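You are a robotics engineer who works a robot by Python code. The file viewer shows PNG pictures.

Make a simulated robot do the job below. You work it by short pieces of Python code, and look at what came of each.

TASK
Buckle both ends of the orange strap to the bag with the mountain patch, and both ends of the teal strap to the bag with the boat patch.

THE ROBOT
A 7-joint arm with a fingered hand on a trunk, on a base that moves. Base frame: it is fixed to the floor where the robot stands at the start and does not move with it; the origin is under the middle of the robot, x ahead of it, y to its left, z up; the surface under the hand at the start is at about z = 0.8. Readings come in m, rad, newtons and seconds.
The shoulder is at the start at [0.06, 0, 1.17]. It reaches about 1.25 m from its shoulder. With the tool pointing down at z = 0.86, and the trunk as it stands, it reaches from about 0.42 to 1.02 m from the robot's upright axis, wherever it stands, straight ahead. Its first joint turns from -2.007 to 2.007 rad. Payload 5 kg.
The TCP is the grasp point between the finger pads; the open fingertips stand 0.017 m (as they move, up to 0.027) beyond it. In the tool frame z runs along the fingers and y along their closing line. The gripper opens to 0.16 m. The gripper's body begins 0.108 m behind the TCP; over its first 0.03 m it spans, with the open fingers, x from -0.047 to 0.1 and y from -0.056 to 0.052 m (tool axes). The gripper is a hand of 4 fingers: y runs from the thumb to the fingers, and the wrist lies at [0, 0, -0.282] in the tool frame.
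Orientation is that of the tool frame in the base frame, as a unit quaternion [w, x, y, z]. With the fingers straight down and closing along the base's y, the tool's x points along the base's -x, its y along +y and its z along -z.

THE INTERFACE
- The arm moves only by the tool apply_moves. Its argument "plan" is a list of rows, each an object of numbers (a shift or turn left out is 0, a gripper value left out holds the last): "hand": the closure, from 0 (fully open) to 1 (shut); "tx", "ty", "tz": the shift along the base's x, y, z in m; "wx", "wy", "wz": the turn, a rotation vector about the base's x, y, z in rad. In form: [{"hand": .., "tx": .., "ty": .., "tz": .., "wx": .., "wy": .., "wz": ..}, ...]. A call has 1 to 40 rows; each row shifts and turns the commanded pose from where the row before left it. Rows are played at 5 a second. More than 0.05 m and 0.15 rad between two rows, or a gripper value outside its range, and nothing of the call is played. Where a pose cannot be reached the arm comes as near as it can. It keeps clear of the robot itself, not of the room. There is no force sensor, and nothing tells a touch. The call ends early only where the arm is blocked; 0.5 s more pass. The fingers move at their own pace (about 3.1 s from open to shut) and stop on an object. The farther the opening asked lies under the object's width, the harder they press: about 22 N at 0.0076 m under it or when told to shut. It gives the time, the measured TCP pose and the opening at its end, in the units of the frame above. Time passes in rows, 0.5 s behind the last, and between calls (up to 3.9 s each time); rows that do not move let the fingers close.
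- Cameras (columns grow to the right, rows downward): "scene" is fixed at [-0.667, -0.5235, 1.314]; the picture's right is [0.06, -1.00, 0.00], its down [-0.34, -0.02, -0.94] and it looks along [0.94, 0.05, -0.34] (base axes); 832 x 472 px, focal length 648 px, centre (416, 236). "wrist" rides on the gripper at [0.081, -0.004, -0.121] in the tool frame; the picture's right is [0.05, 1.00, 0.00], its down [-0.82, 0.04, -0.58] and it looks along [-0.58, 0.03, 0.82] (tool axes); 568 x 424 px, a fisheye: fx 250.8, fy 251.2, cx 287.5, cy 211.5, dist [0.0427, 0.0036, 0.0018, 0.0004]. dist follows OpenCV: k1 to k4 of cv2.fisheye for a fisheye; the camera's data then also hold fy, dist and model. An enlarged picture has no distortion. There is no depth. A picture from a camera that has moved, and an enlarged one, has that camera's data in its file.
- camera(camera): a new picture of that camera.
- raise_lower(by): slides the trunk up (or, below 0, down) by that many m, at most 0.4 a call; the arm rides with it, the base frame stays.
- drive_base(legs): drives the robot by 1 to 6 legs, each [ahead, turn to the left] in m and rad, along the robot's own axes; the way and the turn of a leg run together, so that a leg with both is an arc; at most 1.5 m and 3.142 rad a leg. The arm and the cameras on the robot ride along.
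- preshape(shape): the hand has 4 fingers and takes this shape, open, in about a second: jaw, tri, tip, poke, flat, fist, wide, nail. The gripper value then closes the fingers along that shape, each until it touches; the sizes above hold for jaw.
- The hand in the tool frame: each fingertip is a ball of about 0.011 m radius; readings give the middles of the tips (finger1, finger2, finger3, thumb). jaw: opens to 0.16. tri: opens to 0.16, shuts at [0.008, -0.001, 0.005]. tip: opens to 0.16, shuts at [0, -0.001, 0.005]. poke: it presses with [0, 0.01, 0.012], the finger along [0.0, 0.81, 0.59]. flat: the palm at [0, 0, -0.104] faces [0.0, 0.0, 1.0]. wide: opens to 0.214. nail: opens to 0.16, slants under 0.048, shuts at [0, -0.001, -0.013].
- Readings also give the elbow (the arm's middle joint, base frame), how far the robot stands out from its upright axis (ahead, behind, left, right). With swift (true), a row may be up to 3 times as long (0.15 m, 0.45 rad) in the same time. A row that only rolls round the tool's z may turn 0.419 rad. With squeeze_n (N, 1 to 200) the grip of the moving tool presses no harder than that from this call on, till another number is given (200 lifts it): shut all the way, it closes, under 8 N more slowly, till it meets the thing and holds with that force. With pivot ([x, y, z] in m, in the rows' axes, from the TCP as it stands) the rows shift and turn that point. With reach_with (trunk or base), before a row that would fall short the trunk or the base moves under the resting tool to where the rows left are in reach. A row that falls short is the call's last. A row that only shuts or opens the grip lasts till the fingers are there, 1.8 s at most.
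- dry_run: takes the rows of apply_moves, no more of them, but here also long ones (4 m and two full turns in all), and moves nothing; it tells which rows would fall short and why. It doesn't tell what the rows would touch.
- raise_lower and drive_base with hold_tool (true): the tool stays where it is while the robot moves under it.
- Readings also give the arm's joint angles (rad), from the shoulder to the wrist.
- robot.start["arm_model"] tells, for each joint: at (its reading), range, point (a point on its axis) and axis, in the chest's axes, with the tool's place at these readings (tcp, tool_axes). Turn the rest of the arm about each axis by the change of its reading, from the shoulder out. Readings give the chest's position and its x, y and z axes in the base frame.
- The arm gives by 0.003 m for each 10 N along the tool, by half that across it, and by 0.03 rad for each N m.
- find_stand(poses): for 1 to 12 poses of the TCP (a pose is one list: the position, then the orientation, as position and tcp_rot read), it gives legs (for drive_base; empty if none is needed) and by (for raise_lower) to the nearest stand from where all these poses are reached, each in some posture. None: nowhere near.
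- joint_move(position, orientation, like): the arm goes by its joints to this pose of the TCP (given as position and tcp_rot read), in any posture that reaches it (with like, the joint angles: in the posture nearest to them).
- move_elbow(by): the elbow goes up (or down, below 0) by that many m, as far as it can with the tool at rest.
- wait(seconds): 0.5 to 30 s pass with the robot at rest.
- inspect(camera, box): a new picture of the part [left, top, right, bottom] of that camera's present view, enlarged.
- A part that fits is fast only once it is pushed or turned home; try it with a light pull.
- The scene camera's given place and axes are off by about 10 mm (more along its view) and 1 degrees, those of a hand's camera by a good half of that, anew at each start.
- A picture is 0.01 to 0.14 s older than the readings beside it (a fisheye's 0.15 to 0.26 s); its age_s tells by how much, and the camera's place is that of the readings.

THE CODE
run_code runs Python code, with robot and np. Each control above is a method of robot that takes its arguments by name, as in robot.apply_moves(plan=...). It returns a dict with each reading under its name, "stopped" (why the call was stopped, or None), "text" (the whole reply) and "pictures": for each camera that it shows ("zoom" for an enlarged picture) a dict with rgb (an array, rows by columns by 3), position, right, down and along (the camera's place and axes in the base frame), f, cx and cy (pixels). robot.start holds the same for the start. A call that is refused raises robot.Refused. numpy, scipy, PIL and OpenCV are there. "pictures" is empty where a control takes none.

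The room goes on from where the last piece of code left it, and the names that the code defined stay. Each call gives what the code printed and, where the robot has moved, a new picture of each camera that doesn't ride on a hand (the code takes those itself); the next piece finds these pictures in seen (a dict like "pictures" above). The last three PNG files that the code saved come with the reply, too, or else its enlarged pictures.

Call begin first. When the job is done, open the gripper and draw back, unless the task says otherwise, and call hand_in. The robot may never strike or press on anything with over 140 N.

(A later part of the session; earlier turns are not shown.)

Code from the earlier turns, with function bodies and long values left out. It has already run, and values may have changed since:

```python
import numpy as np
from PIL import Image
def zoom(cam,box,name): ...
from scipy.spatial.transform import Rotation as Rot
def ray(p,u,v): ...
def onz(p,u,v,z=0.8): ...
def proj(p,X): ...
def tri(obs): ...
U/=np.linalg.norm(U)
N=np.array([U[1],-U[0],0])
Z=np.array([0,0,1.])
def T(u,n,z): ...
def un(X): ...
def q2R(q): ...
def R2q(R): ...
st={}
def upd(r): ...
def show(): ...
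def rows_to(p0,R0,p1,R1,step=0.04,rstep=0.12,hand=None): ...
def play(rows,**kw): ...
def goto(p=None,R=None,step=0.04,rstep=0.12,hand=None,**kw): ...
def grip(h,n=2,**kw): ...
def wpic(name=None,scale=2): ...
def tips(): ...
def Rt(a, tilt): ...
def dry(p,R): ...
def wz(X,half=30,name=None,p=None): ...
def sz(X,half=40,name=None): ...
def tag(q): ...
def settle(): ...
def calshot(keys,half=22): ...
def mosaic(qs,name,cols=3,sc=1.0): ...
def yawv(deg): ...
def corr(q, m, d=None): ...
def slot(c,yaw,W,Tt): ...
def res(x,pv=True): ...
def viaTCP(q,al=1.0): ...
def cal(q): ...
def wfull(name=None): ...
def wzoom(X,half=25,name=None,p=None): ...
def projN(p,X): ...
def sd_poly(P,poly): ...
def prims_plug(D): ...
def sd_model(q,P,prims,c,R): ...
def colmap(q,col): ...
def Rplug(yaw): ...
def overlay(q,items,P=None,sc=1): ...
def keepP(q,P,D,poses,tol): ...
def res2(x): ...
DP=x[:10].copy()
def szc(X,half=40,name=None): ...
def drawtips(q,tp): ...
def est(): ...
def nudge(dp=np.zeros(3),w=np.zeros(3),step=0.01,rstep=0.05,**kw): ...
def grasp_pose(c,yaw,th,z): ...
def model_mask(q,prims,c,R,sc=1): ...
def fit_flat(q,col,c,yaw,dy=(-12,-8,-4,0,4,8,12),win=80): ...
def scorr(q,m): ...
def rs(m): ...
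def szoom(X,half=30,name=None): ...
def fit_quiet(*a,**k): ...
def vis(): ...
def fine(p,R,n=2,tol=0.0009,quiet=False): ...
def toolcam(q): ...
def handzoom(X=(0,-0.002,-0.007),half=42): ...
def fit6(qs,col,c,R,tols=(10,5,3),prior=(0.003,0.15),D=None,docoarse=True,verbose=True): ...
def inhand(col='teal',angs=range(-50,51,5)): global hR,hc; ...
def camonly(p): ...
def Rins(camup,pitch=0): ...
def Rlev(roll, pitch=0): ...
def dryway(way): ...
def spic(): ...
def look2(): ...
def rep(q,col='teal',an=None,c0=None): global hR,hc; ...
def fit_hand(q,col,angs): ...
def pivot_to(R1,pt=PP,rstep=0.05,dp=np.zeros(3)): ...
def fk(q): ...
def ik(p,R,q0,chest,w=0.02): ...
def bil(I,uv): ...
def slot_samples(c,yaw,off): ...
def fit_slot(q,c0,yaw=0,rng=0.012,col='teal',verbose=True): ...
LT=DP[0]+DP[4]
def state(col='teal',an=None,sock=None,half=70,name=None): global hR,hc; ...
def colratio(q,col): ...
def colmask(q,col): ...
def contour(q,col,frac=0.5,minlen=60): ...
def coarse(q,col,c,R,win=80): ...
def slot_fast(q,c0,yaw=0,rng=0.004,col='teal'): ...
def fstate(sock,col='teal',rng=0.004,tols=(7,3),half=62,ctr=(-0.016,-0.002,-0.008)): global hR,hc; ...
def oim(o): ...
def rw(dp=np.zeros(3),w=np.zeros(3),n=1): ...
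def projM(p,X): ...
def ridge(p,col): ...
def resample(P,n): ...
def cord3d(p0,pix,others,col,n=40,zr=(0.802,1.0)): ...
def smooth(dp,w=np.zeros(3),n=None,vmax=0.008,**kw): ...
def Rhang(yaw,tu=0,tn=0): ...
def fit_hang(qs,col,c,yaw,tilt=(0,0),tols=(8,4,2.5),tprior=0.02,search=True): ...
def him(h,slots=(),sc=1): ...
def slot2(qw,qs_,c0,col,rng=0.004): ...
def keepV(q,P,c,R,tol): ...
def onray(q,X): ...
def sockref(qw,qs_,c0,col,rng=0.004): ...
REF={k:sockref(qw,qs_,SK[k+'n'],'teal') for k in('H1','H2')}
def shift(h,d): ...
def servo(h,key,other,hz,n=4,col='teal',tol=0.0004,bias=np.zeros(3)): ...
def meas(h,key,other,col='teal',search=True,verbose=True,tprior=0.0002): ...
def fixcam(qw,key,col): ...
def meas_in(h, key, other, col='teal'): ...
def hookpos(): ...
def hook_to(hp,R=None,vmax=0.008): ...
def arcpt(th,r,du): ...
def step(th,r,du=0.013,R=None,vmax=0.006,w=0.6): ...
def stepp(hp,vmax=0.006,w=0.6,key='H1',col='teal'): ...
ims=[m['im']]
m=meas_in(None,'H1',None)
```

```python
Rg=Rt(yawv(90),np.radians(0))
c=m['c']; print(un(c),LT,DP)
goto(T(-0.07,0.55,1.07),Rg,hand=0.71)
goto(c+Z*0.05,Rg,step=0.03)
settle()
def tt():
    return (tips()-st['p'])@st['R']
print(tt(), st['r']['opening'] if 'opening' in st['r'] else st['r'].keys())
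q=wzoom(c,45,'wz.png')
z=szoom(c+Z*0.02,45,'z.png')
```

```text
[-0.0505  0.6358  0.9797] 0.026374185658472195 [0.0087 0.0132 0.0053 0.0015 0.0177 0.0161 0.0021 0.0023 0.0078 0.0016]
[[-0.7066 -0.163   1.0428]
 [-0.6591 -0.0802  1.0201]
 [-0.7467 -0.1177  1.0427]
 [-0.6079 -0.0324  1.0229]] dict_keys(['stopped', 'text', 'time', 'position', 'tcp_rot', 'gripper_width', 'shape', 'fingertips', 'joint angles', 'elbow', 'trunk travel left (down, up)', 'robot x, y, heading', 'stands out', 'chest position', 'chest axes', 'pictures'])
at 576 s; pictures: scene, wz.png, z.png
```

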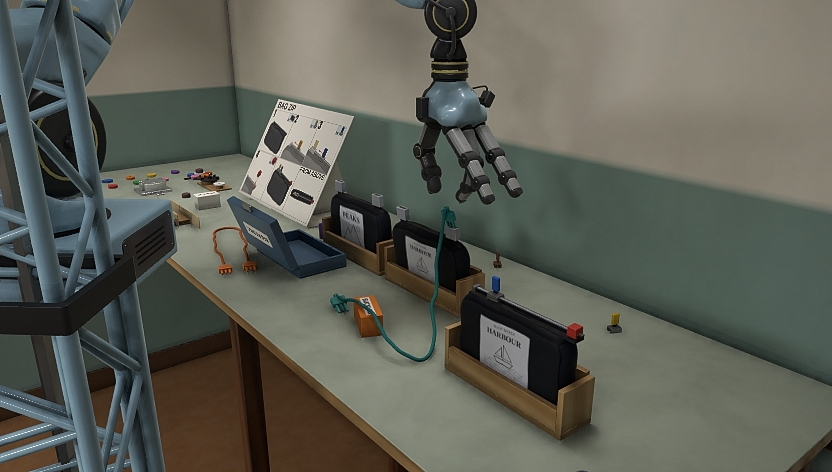

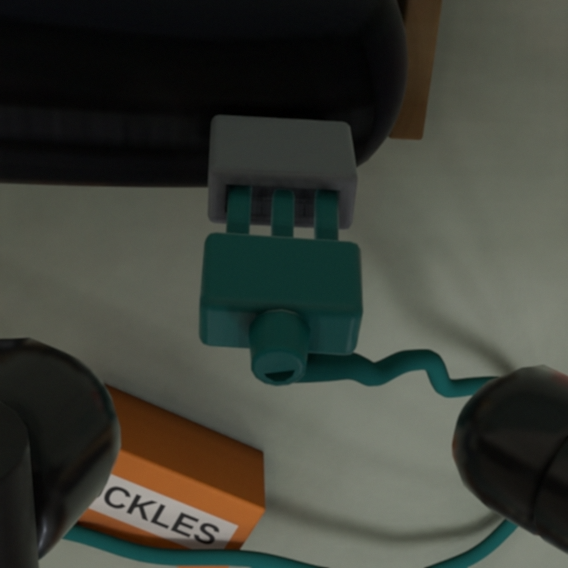

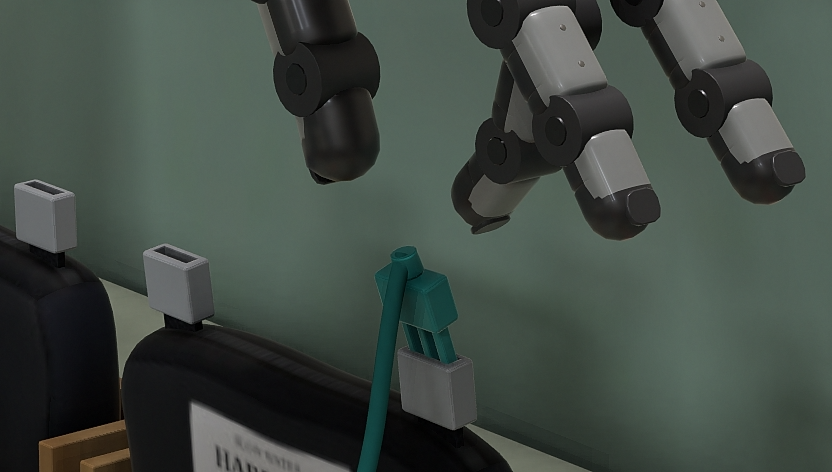

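```python
print(tips(), st['r']['gripper_width'])
c2,R2,ims=fit6([q,z],'teal',m['c'],m['R'],docoarse=False)
print(un(c2),un(m['c']),un(R2[:,0]),un(R2[:,1]))
c3,R3,ims3=fit6([q],'teal',m['c'],m['R'],docoarse=False,prior=(0.001,0.05))
print('wrist only',un(c3))
mosaic(ims,'m.png',2)
pe,Re=est(); print('tool',un(pe),'plug in tool',Re.T@(c2-pe))
```

```text
[[ 0.0303  0.1248 -0.0153]
 [ 0.0007  0.0341  0.0078]
 [-0.0302  0.1242 -0.015 ]
 [-0.0004 -0.0359  0.0052]] 0.0441
fit6 n [324, 103] mad 0.51
[-0.0504  0.6358  0.9795] [-0.0505  0.6358  0.9797] [-0.0261  0.3288 -0.944 ] [ 0.9996 -0.0041 -0.0291]
fit6 n [335] mad 0.52
wrist only [-0.0504  0.6354  0.9788]
tool [-0.0504  0.6335  1.0285] plug in tool [ 0.0023 -0.0002  0.0489]
at 576 s; pictures: m.png
```

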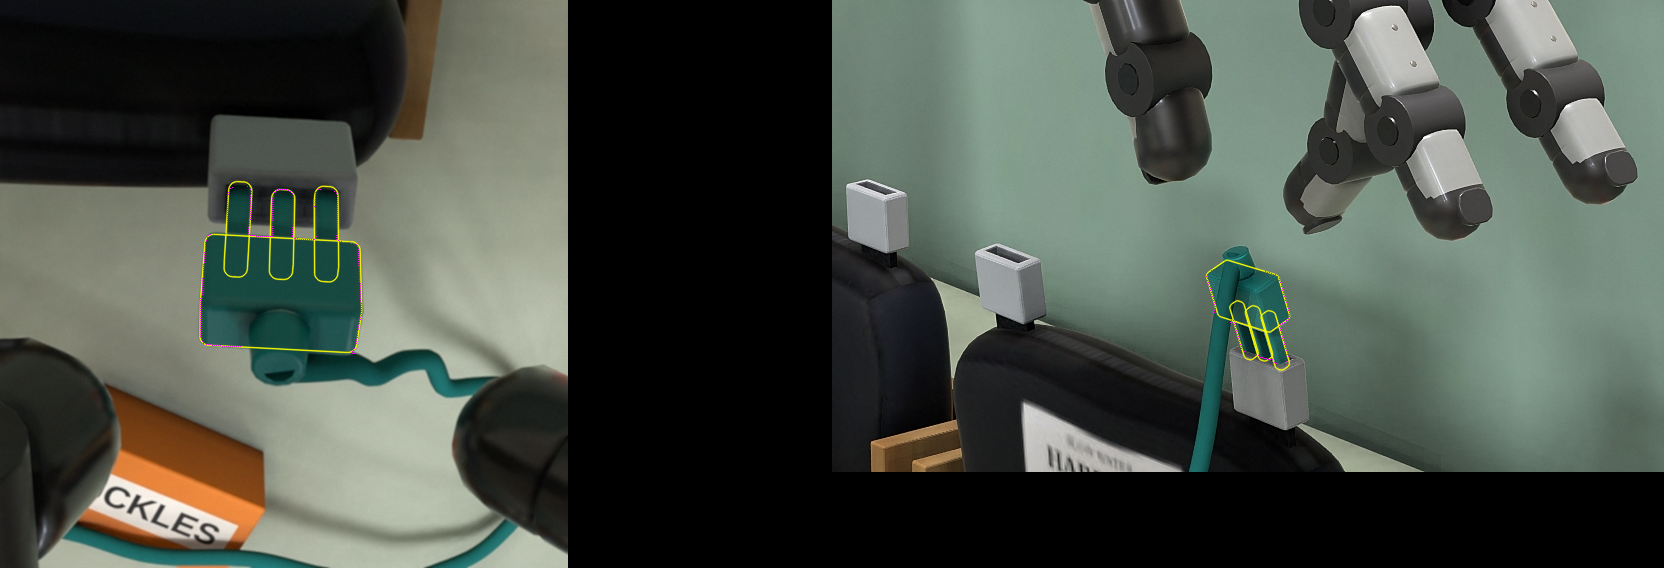

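```python
Rg=Rt(yawv(90),np.radians(17))
pg=c2-Rg@np.array([0.0003,0,0.0075])
goto(pg-Rg[:,2]*0.035,Rg,step=0.015,rstep=0.06)
smooth(pg-st['p'],vmax=0.006)
fine(pg,Rg)
q=wzoom(c2,45); z=szoom(c2,32)
Image.fromarray(np.clip(q['rgb']*1.6,0,255).astype(np.uint8)).save('wz.png'); Image.fromarray(z['rgb']).save('z.png')
c3,R3,ims=fit6([q],'teal',c2,R2,docoarse=False,prior=(0.001,0.05))
pe,Re=est(); print('plug in tool',Re.T@(c3-pe))
```

```text
fine: left [-0.0337 -0.0462  0.3611] [ 0.2345  0.038  -0.4579]
fit6 n [353] mad 0.70
plug in tool [ 0.0002 -0.0008  0.0077]
at 582 s; pictures: scene, wz.png, z.png
```

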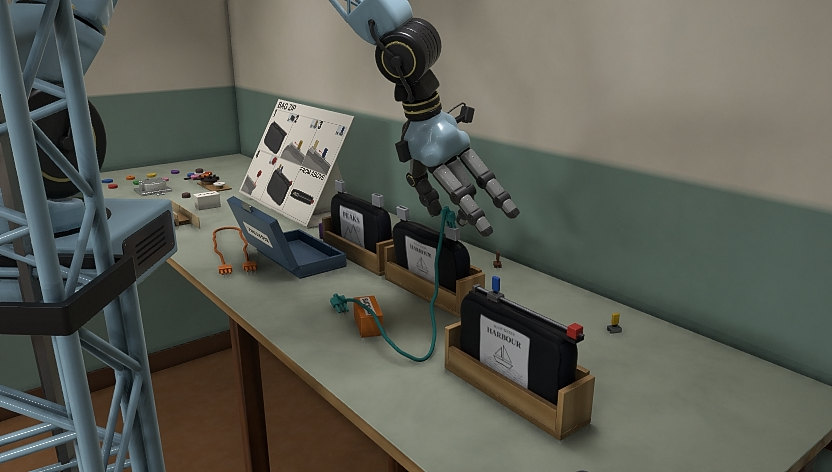

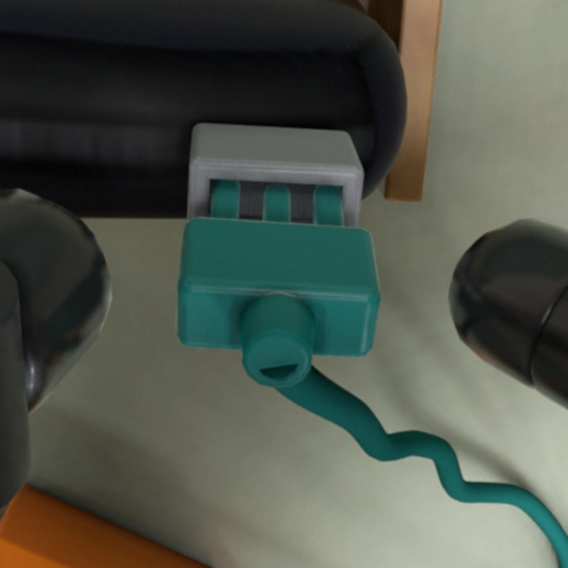

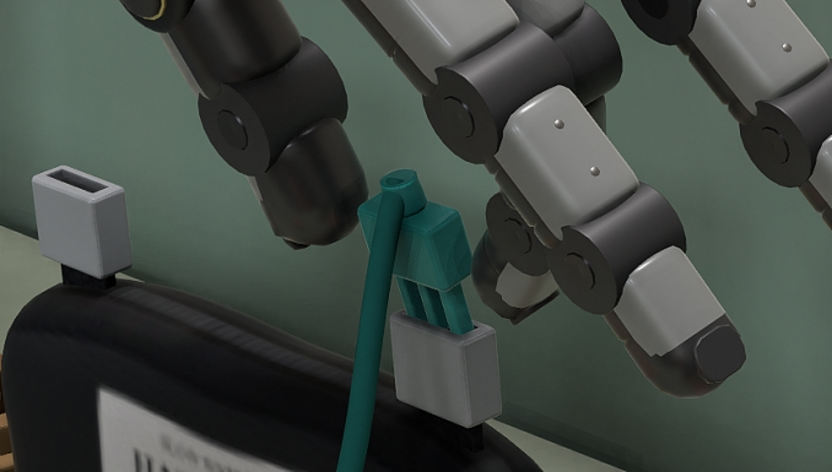

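```python
play([{'hand':h} for h in np.linspace(0.73,0.81,5)],squeeze_n=7)
grip(1.0,3)
show(); print(tips())
def look(c,hw=45,hs=32,name='m.png'):
    q=wzoom(c,hw); z=szoom(c,hs)
    a=np.clip(q['rgb']*1.6,0,255).astype(np.uint8); b=np.clip(z['rgb']*1.3,0,255).astype(np.uint8)
    if name: mosaic([a,b],name,2)
    return q,z
q,z=look(c2)
c3,R3,ims=fit6([q,z],'teal',c2,R2,docoarse=False)
pe,Re=est(); print('plug',un(c3),un(R3[:,0]),'in tool',Re.T@(c3-pe),'tip-ref',un(c3+R3[:,0]*LT-REF['H1']))
```

```text
t 585.6 pos [ 0.3864 -0.5055  0.9867] un [-0.0511  0.6342  0.9867] w 0.0228 q [0.365, 0.511, -0.785, 2.166, 1.004, 0.49, 0.492] elb [0.3036, -0.1272, 1.5905]
[[ 0.0302  0.1062 -0.0005]
 [ 0.0001  0.0218  0.0055]
 [-0.0298  0.1057  0.0001]
 [ 0.     -0.0235  0.0043]]
fit6 n [342, 109] mad 0.77
plug [-0.0501  0.636   0.9803] [-0.0017  0.3274 -0.9449] in tool [ 0.0009 -0.0003  0.0064] tip-ref [ 0.0009  0.001  -0.0025]
at 586 s; pictures: scene, m.png
```

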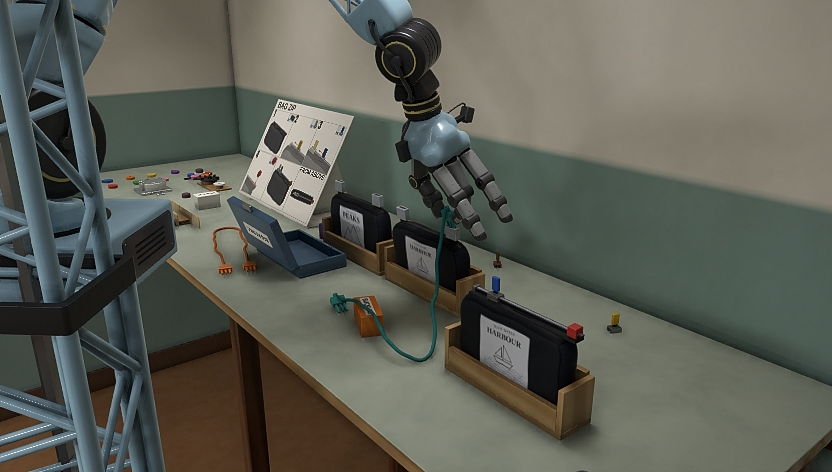

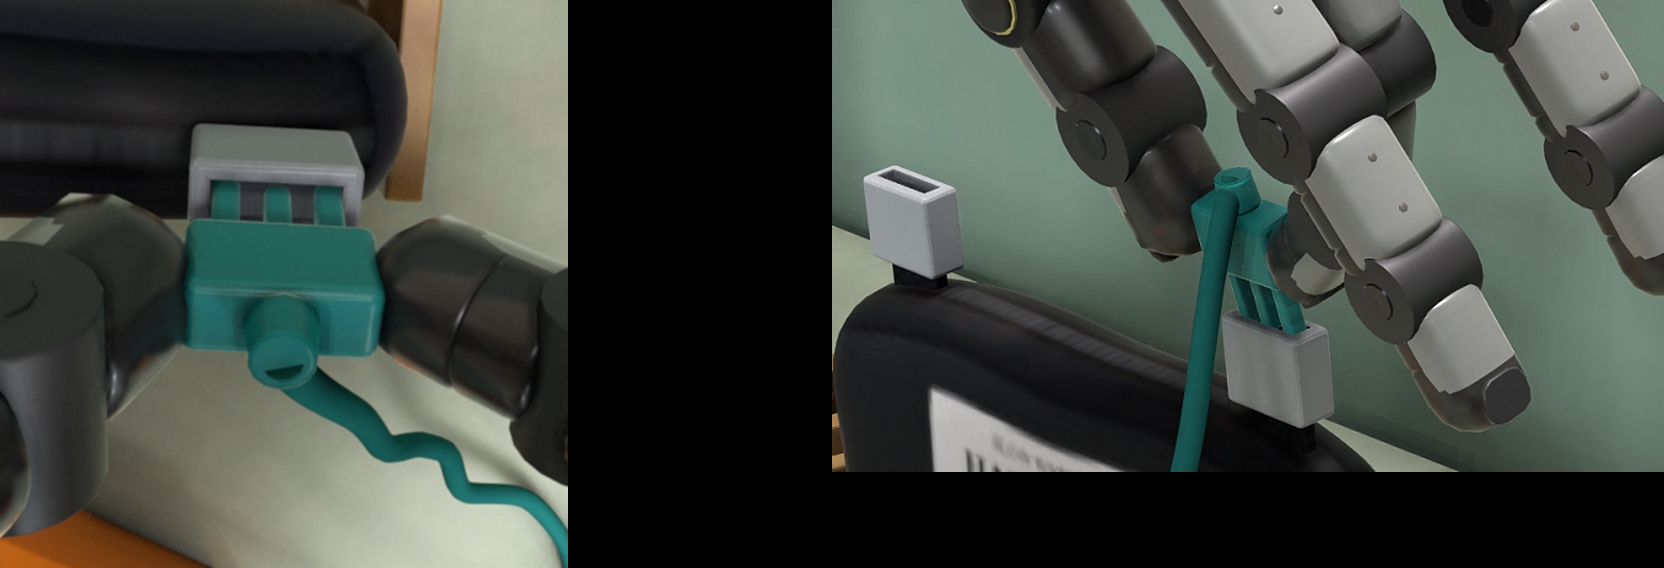

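```python
def rotto(a,b):
    v=np.cross(a,b); s=np.linalg.norm(v); return v/s*np.arctan2(s,a@b)
ax=N*np.sin(np.radians(5.5))-Z*np.cos(np.radians(5.5))
w=rotto(R3[:,0],ax); print(np.degrees(w@U))
piv=c3+R3[:,0]*(LT-0.002)
Rw=Rot.from_rotvec(w).as_matrix()
p1=piv+Rw@(st['p']-piv)+ax*0.0015
grip(1.0,1,squeeze_n=14)
smooth(p1-st['p'],w,n=8)
settle()
def chk(c,R,key='H1',col='teal',name='m.png'):
    q,z=look(c,name=name)
    c_,R_,ims=fit6([q,z],col,c,R,docoarse=False)
    pe,Re=est(); print('t %.0f plug'%st['r']['time'],un(c_),'ax',un(R_[:,0]),'in tool',np.round(Re.T@(c_-pe)*1000,1),'tip-ref',np.round(un(c_+R_[:,0]*LT-REF[key])*1000,1),'w',st['r']['gripper_width'])
    return c_,R_
c4,R4=chk(piv+Rw@(c3-piv)+ax*0.0015,Rw@R3)
```

```text
13.608654695385702
fit6 n [262, 71] mad 0.83
t 589 plug [-0.0512  0.6421  0.9789] ax [ 0.0169  0.0813 -0.9965] in tool [-0.2  0.2  8.2] tip-ref [ 0.2  0.6 -5.2] w 0.0225
at 589 s; pictures: scene, m.png
```

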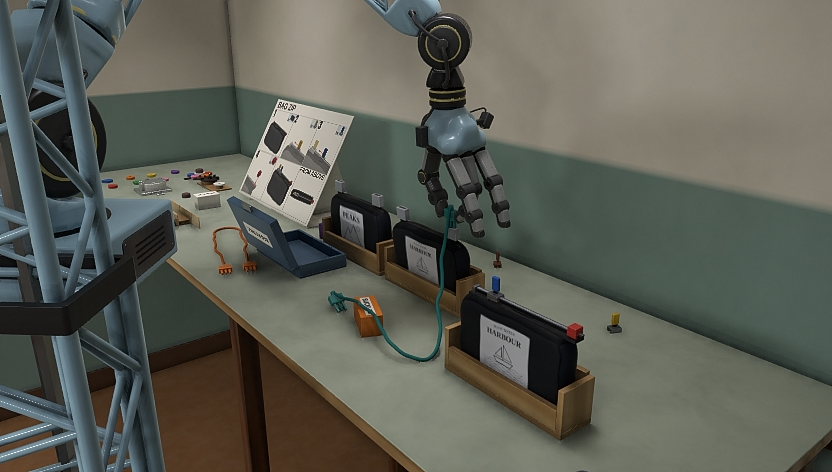

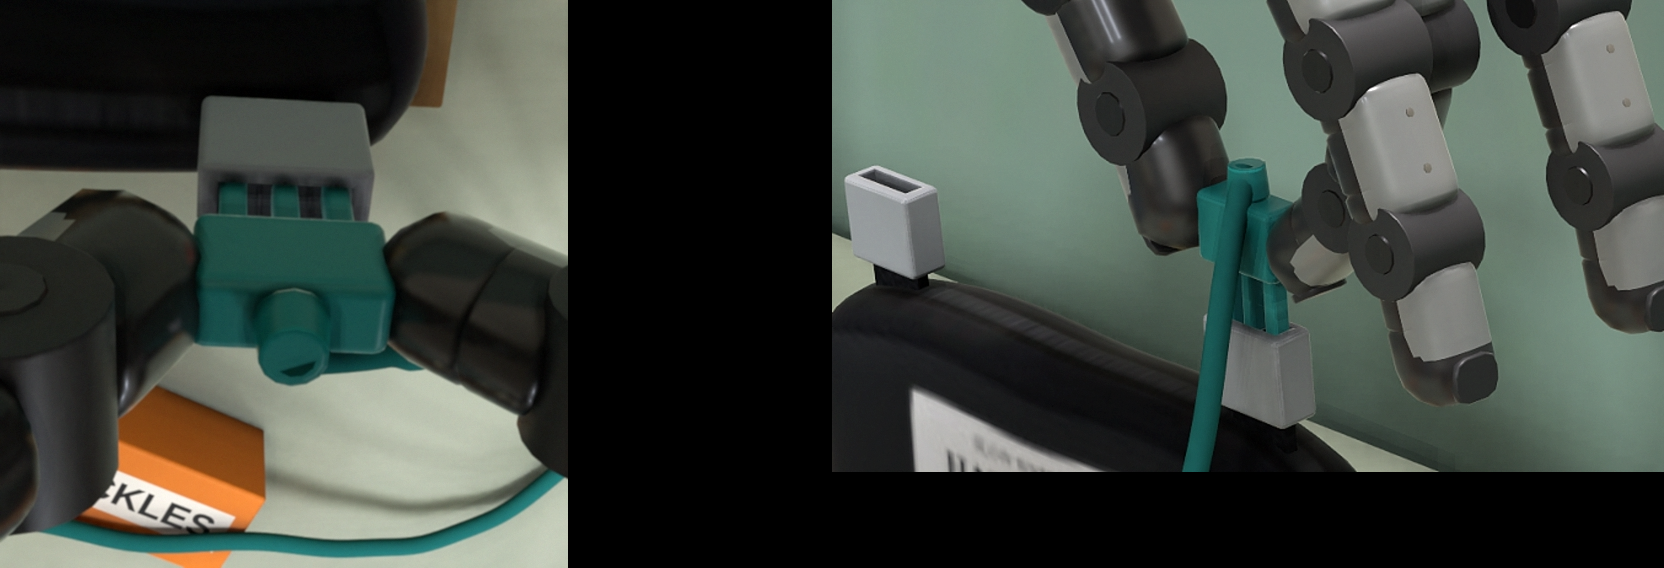

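```python
ims=[]
for i in range(2):
    nudge(ax*0.004,step=0.0015); settle()
    c4,R4=chk(c4+ax*0.004,R4); ims.append(np.array(Image.open('m.png')))
    print(un(st['p']))
mosaic(ims,'m.png',1)
```

```text
fit6 n [235, 63] mad 0.64
t 590 plug [-0.0516  0.6414  0.9768] ax [ 0.0336  0.1518 -0.9878] in tool [0.  0.3 7.6] tip-ref [ 0.3  1.7 -7.1] w 0.0222
[-0.052   0.6418  0.9846]
fit6 n [204, 55] mad 0.63
t 591 plug [-0.0515  0.6424  0.9719] ax [ 0.0407  0.1684 -0.9849] in tool [-1.1  0.7  8.9] tip-ref [  0.6   3.2 -11.9] w 0.0224
[-0.0513  0.644   0.9816]
at 591 s; pictures: scene, m.png
```

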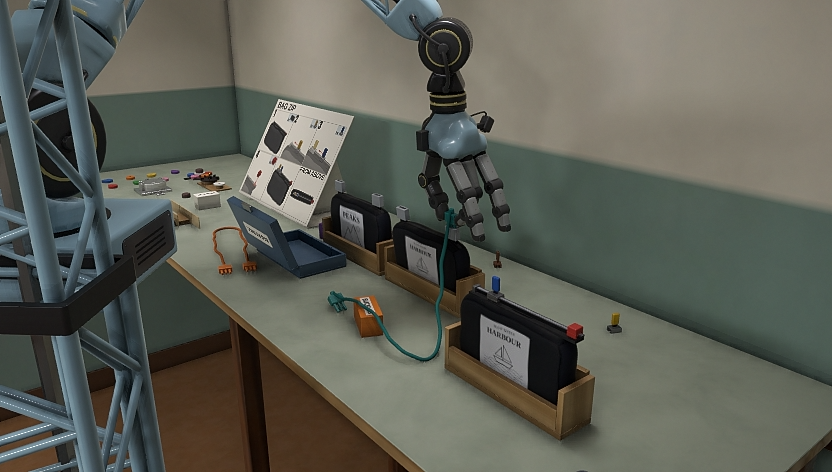

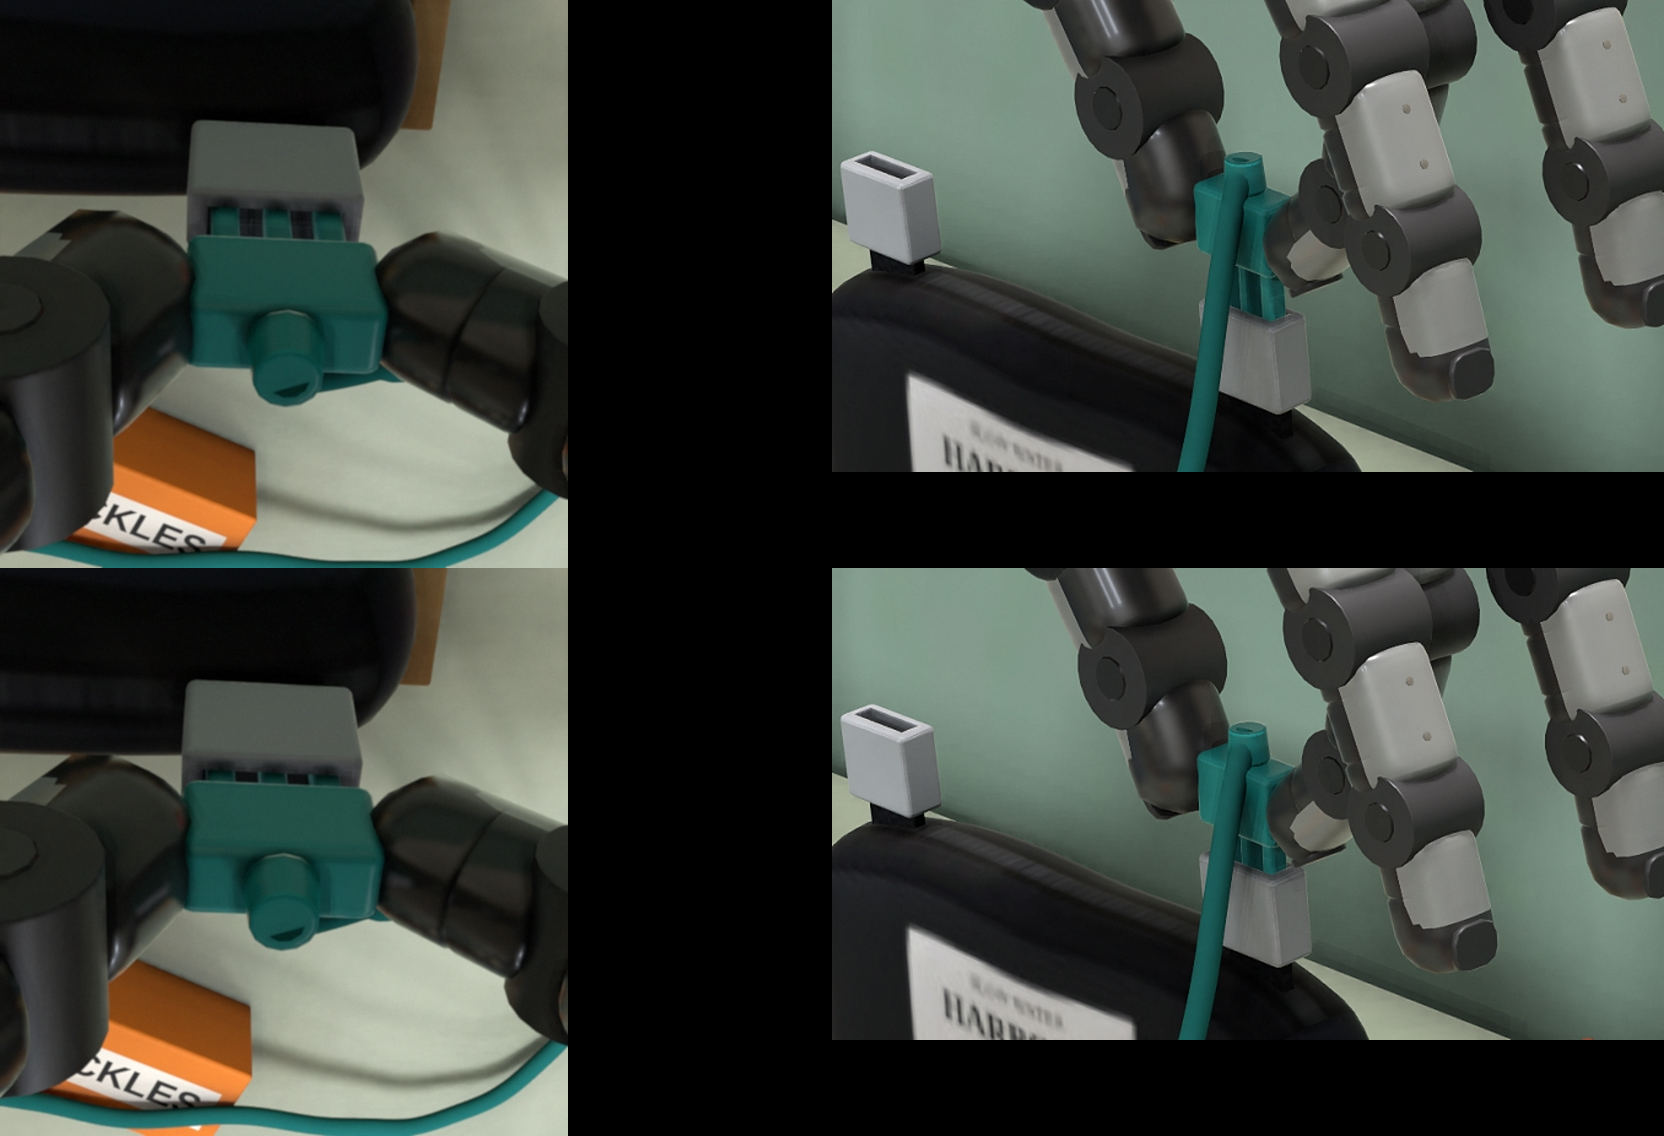

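```python
ims=[]
for i in range(2):
    nudge(ax*0.0045,step=0.0015); settle()
    c4,R4=chk(c4+ax*0.004,R4); ims.append(np.array(Image.open('m.png')))
    print(un(st['p']))
mosaic(ims,'m.png',1)
```

```text
fit6 n [192, 51] mad 0.60
t 593 plug [-0.0522  0.642   0.9687] ax [ 0.0401  0.2023 -0.9785] in tool [-1.4  0.9  9.1] tip-ref [ -0.2   3.6 -15. ] w 0.0228
[-0.0523  0.6436  0.978 ]
fit6 n [152, 49] mad 0.69
t 594 plug [-0.0516  0.6422  0.9694] ax [ 0.0104  0.1416 -0.9899] in tool [-0.6  1.   7.4] tip-ref [ -0.4   2.2 -14.5] w 0.0228
[-0.0516  0.6433  0.9777]
at 594 s; pictures: scene, m.png
```

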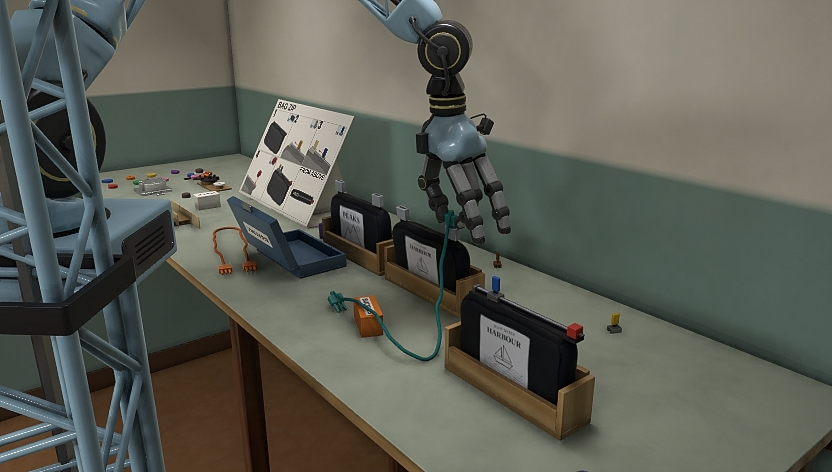

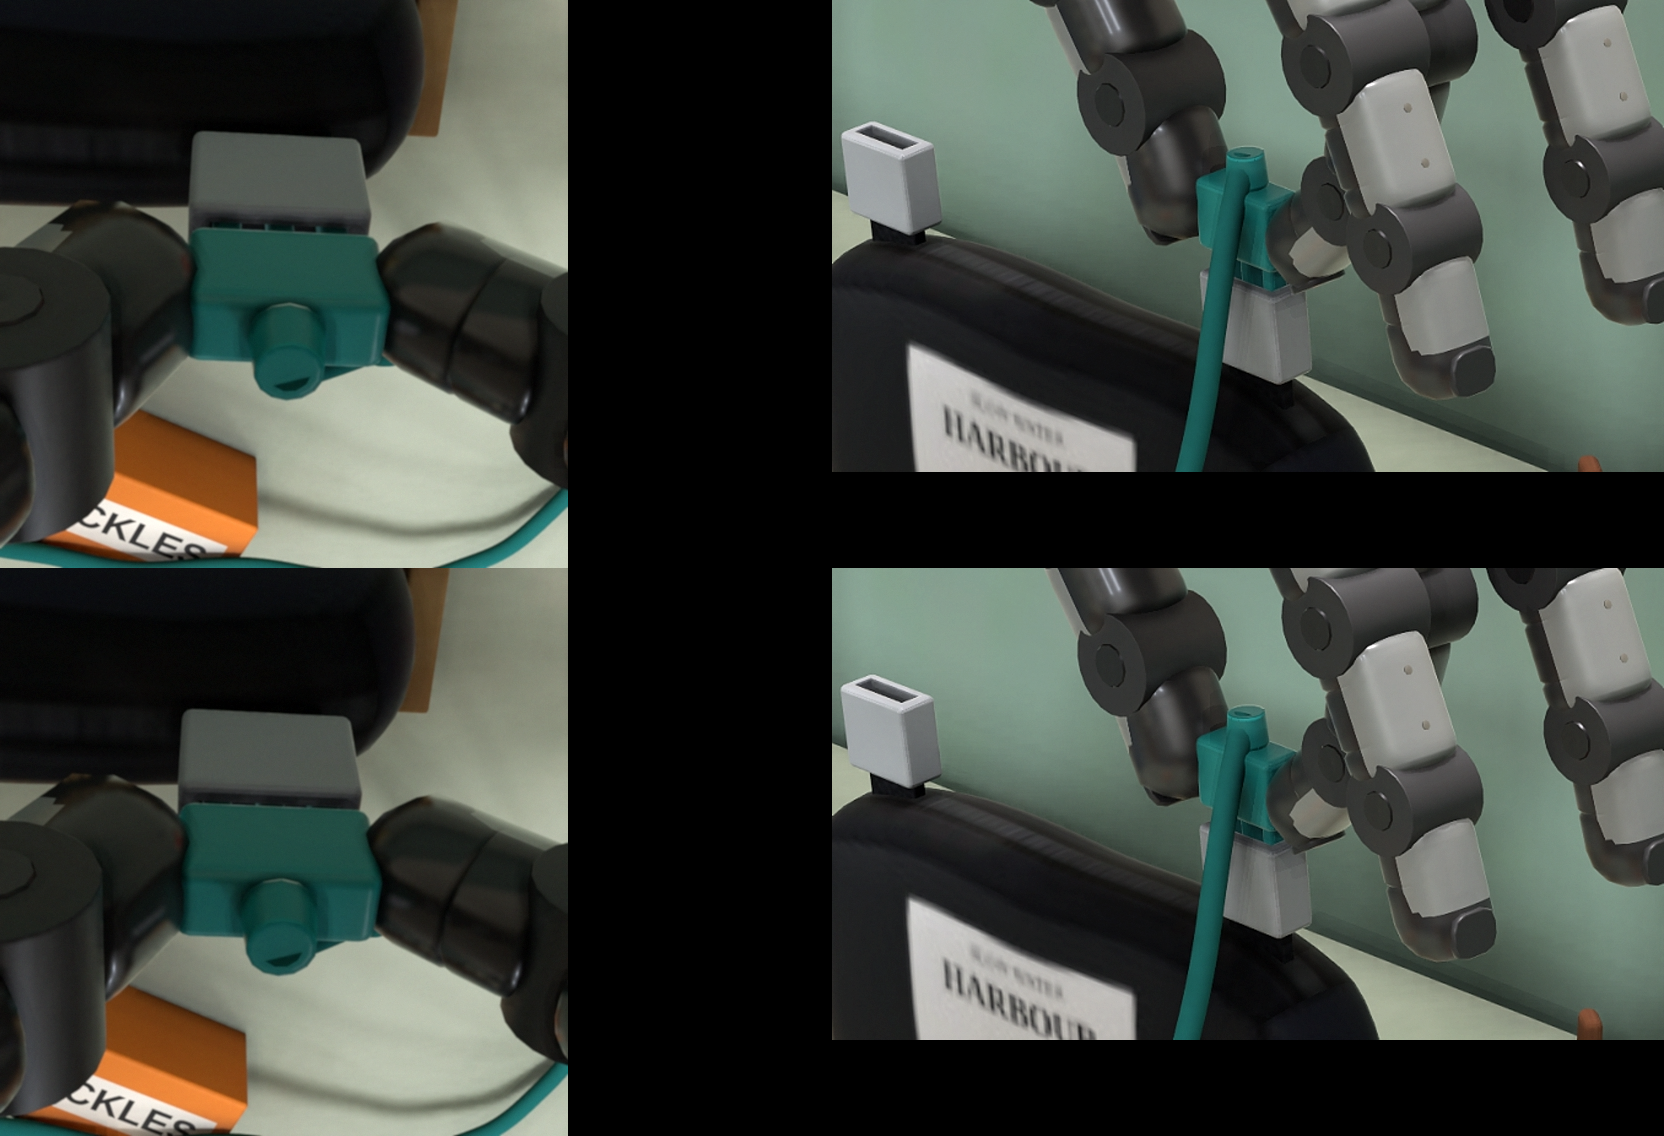

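```python
z=szoom(c4-Z*0.008,14); Image.fromarray(np.clip(z['rgb']*1.5,0,255).astype(np.uint8)).resize((1664,944),Image.LANCZOS).save('z.png')
q=wzoom(c4-Z*0.006,38); Image.fromarray(np.clip(q['rgb']*2.2,0,255).astype(np.uint8)).resize((1000,1000),Image.LANCZOS).save('wz.png')
print(st['r']['text']); print(tips())
```

```text
time: 594.4
position: [0.3921, -0.5126, 0.9777]
tcp_rot: [0.012, 0.914, -0.405, 0.032]
gripper_width: 0.0228
shape: tip
fingertips: [[0.0309, 0.0945, 0.0055], [0.0001, 0.0218, 0.0055], [-0.0304, 0.0973, 0.0039], [-0.0002, -0.0225, 0.0035]]
joint angles: [0.319, 0.672, -0.885, 1.983, 0.78, 0.787, 0.747]
elbow: [0.3644, -0.1344, 1.5424]
trunk travel left (down, up): [-0.525, 0.465]
robot x, y, heading: [0.001, -0.0011, 0.003]
stands out: [0.468, 0.31, 0.35, 0.616]
chest position: [0.0006, 0.0006, 1.1691]
chest axes: [[1.0, 0.0, 0.0004], [0.0, 1.0, -0.0005], [-0.0004, 0.0005, 1.0]]
[[ 0.0309  0.0945  0.0055]
 [ 0.0001  0.0218  0.0055]
 [-0.0304  0.0973  0.0039]
 [-0.0002 -0.0225  0.0035]]
at 594 s; pictures: z.png, wz.png
```

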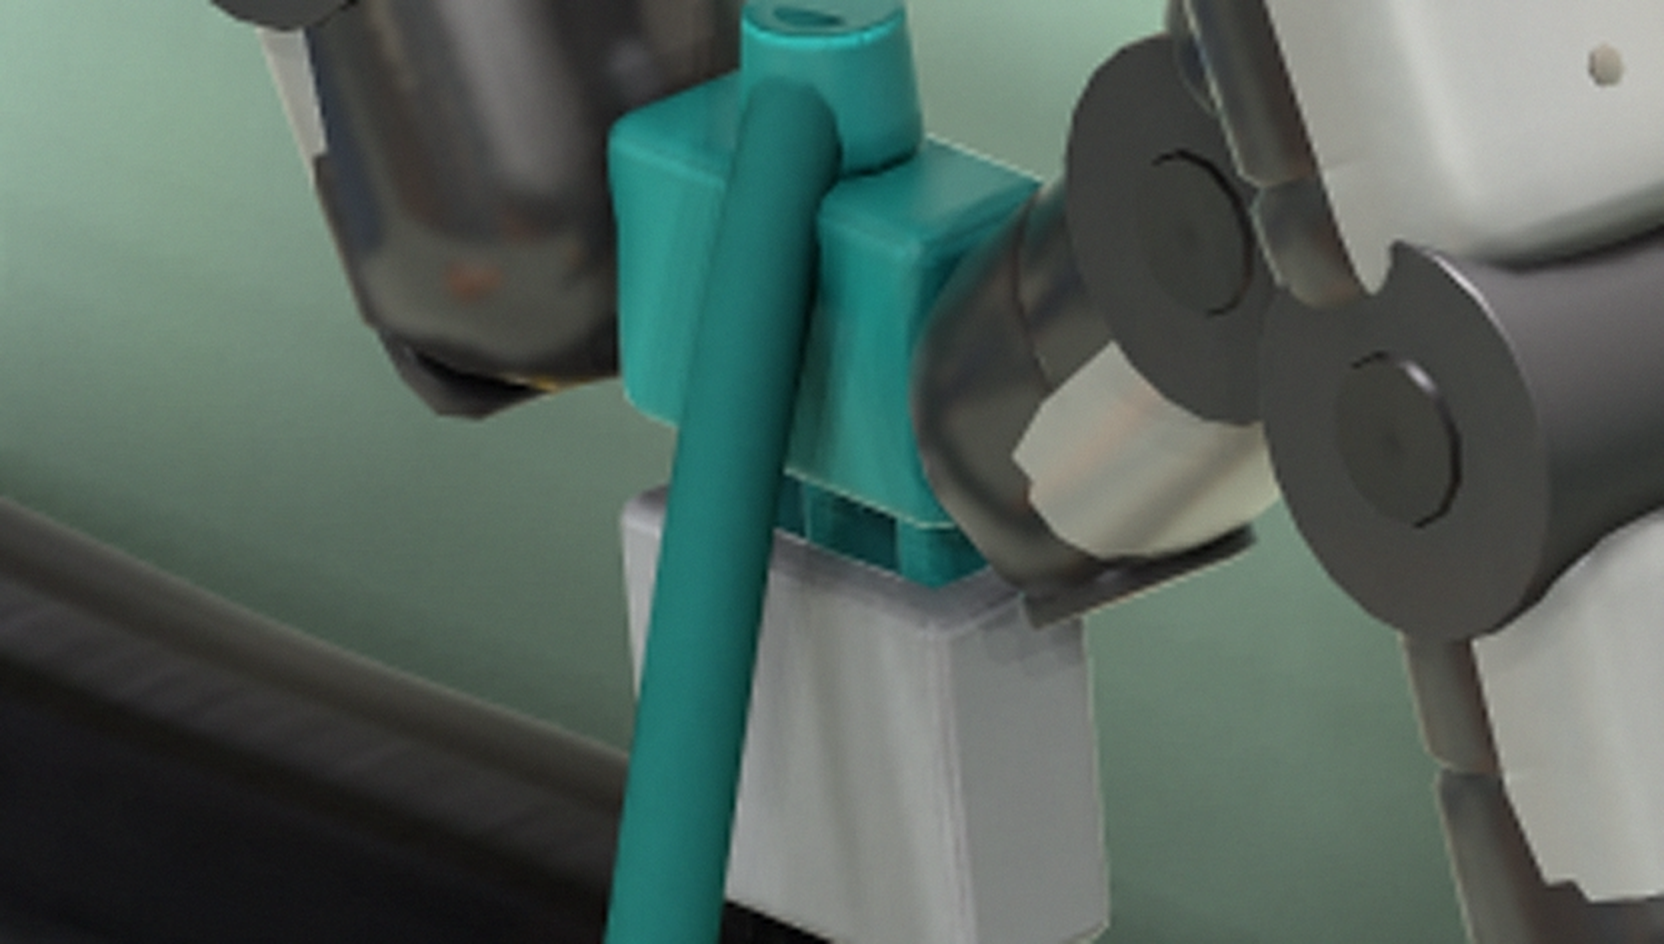

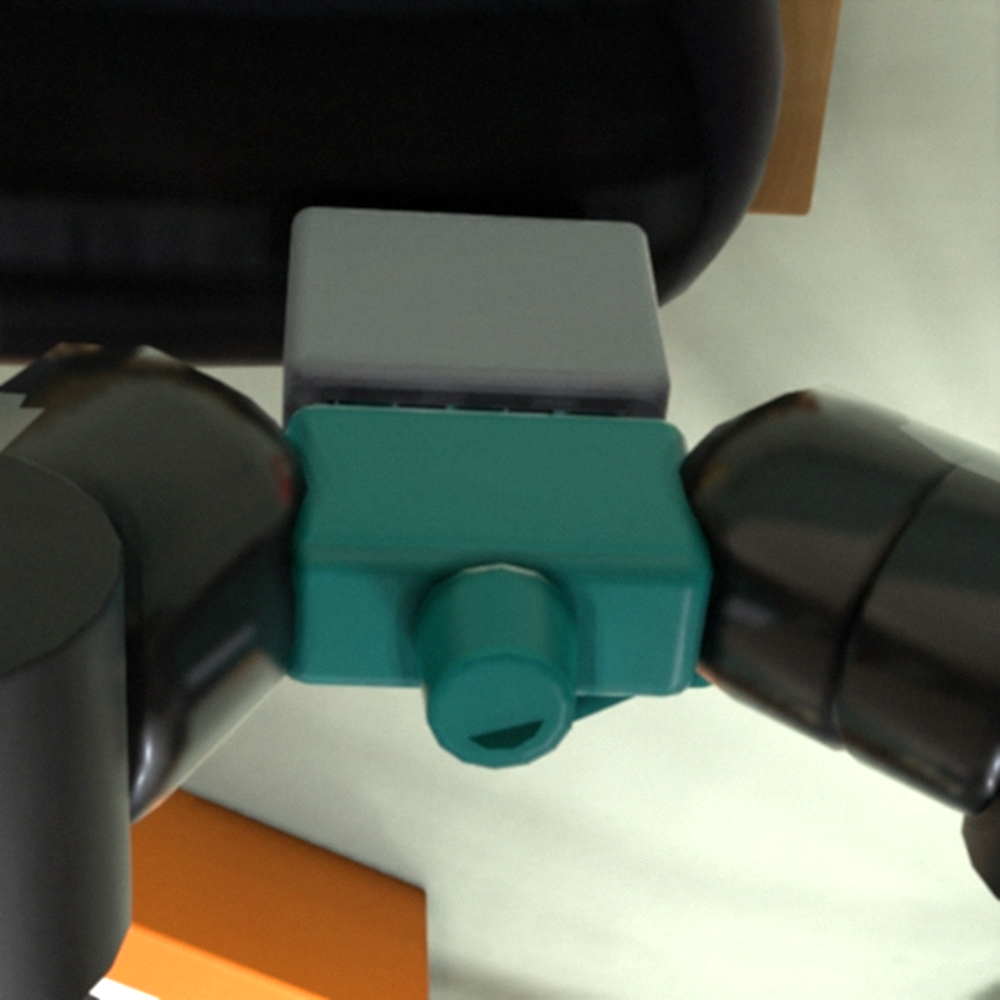

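```python
grip(1.0,2,squeeze_n=22)
def gapshot(c):
    z=szoom(c,14); return np.clip(z['rgb']*1.5,0,255).astype(np.uint8)
cz=c4-Z*0.008
ims=[gapshot(cz)]
print(un(st['p']))
for i in range(2):
    nudge(ax*0.003,step=0.001); settle(); print(un(st['p']),st['r']['stopped'],tips()[[1,3]])
    ims.append(gapshot(cz))
mosaic(ims,'m.png',2)
```

```text
[-0.0515  0.6434  0.9775]
[-0.0515  0.6434  0.9739] None [[-0.0003  0.0211  0.0048]
 [-0.0002 -0.0225  0.0035]]
[-0.052   0.6442  0.9717] None [[-0.0003  0.0211  0.0048]
 [-0.0002 -0.0225  0.0035]]
at 598 s; pictures: scene, m.png
```

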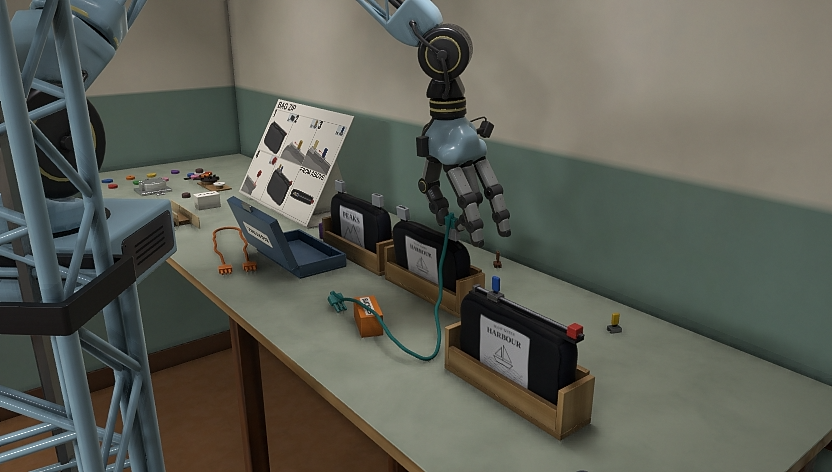

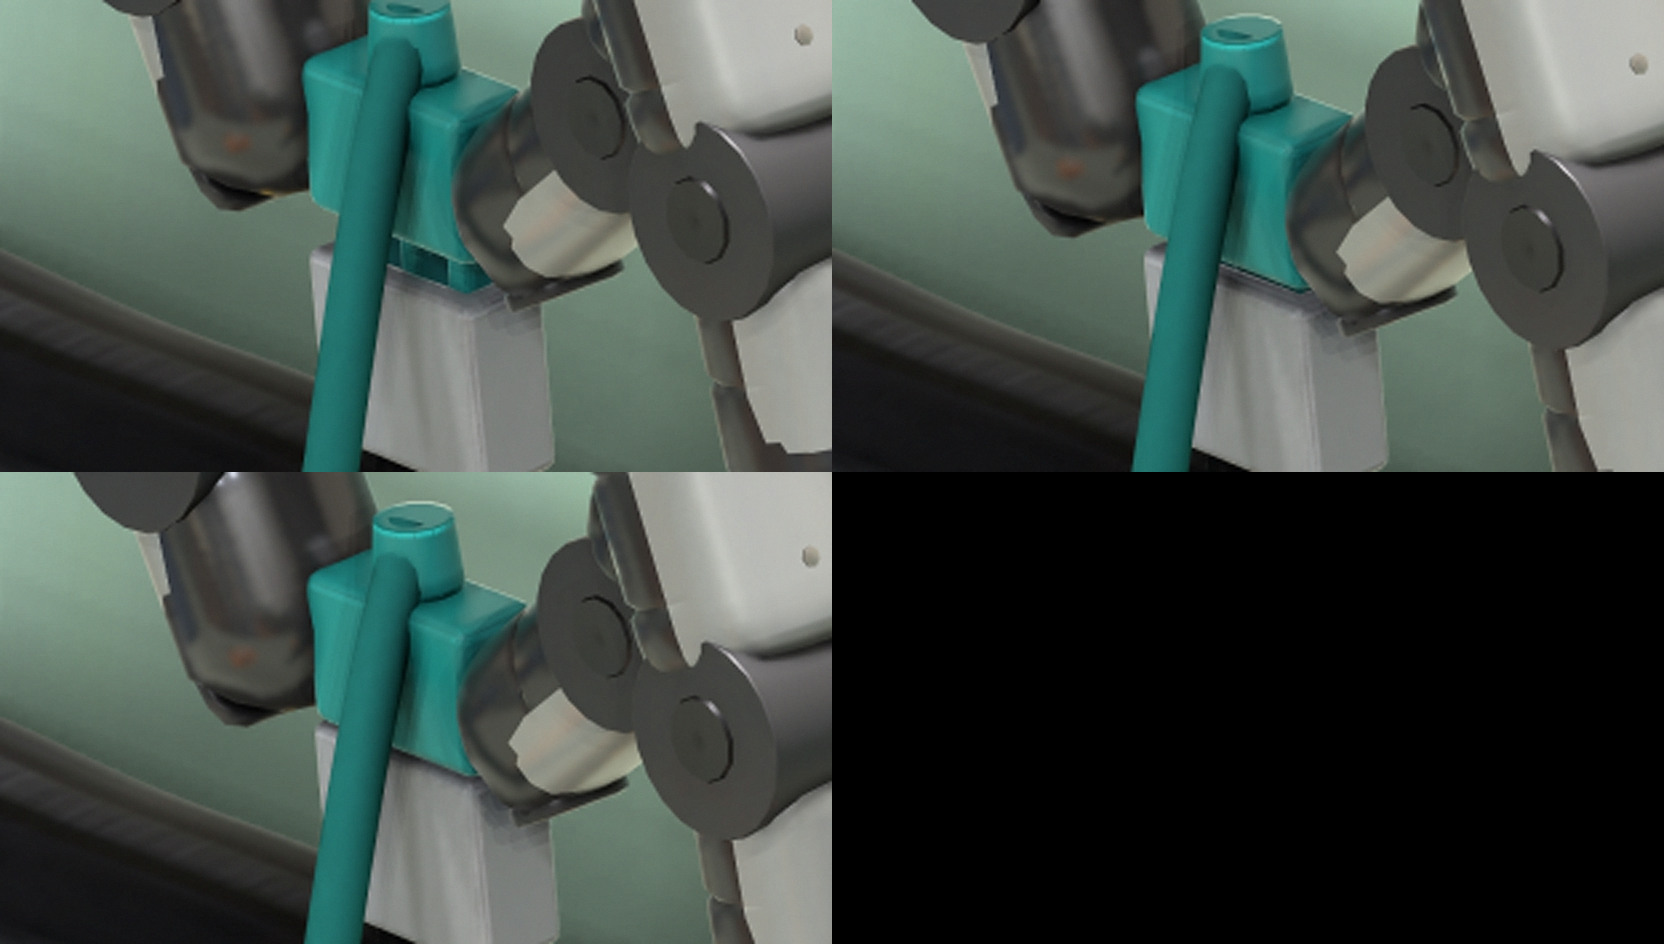

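```python
nudge(ax*0.0015,step=0.001); settle(); print(un(st['p'])); ims=[gapshot(cz)]
for d in (0.006,0.004,0.003):
    nudge(-ax*d,step=0.002); settle(); print(un(st['p'])); ims.append(gapshot(cz))
mosaic(ims,'m.png',2)
```

```text
[-0.0521  0.6442  0.9714]
[-0.0505  0.644   0.9719]
[-0.052   0.6445  0.9718]
[-0.0514  0.6439  0.9771]
at 603 s; pictures: scene, m.png
```

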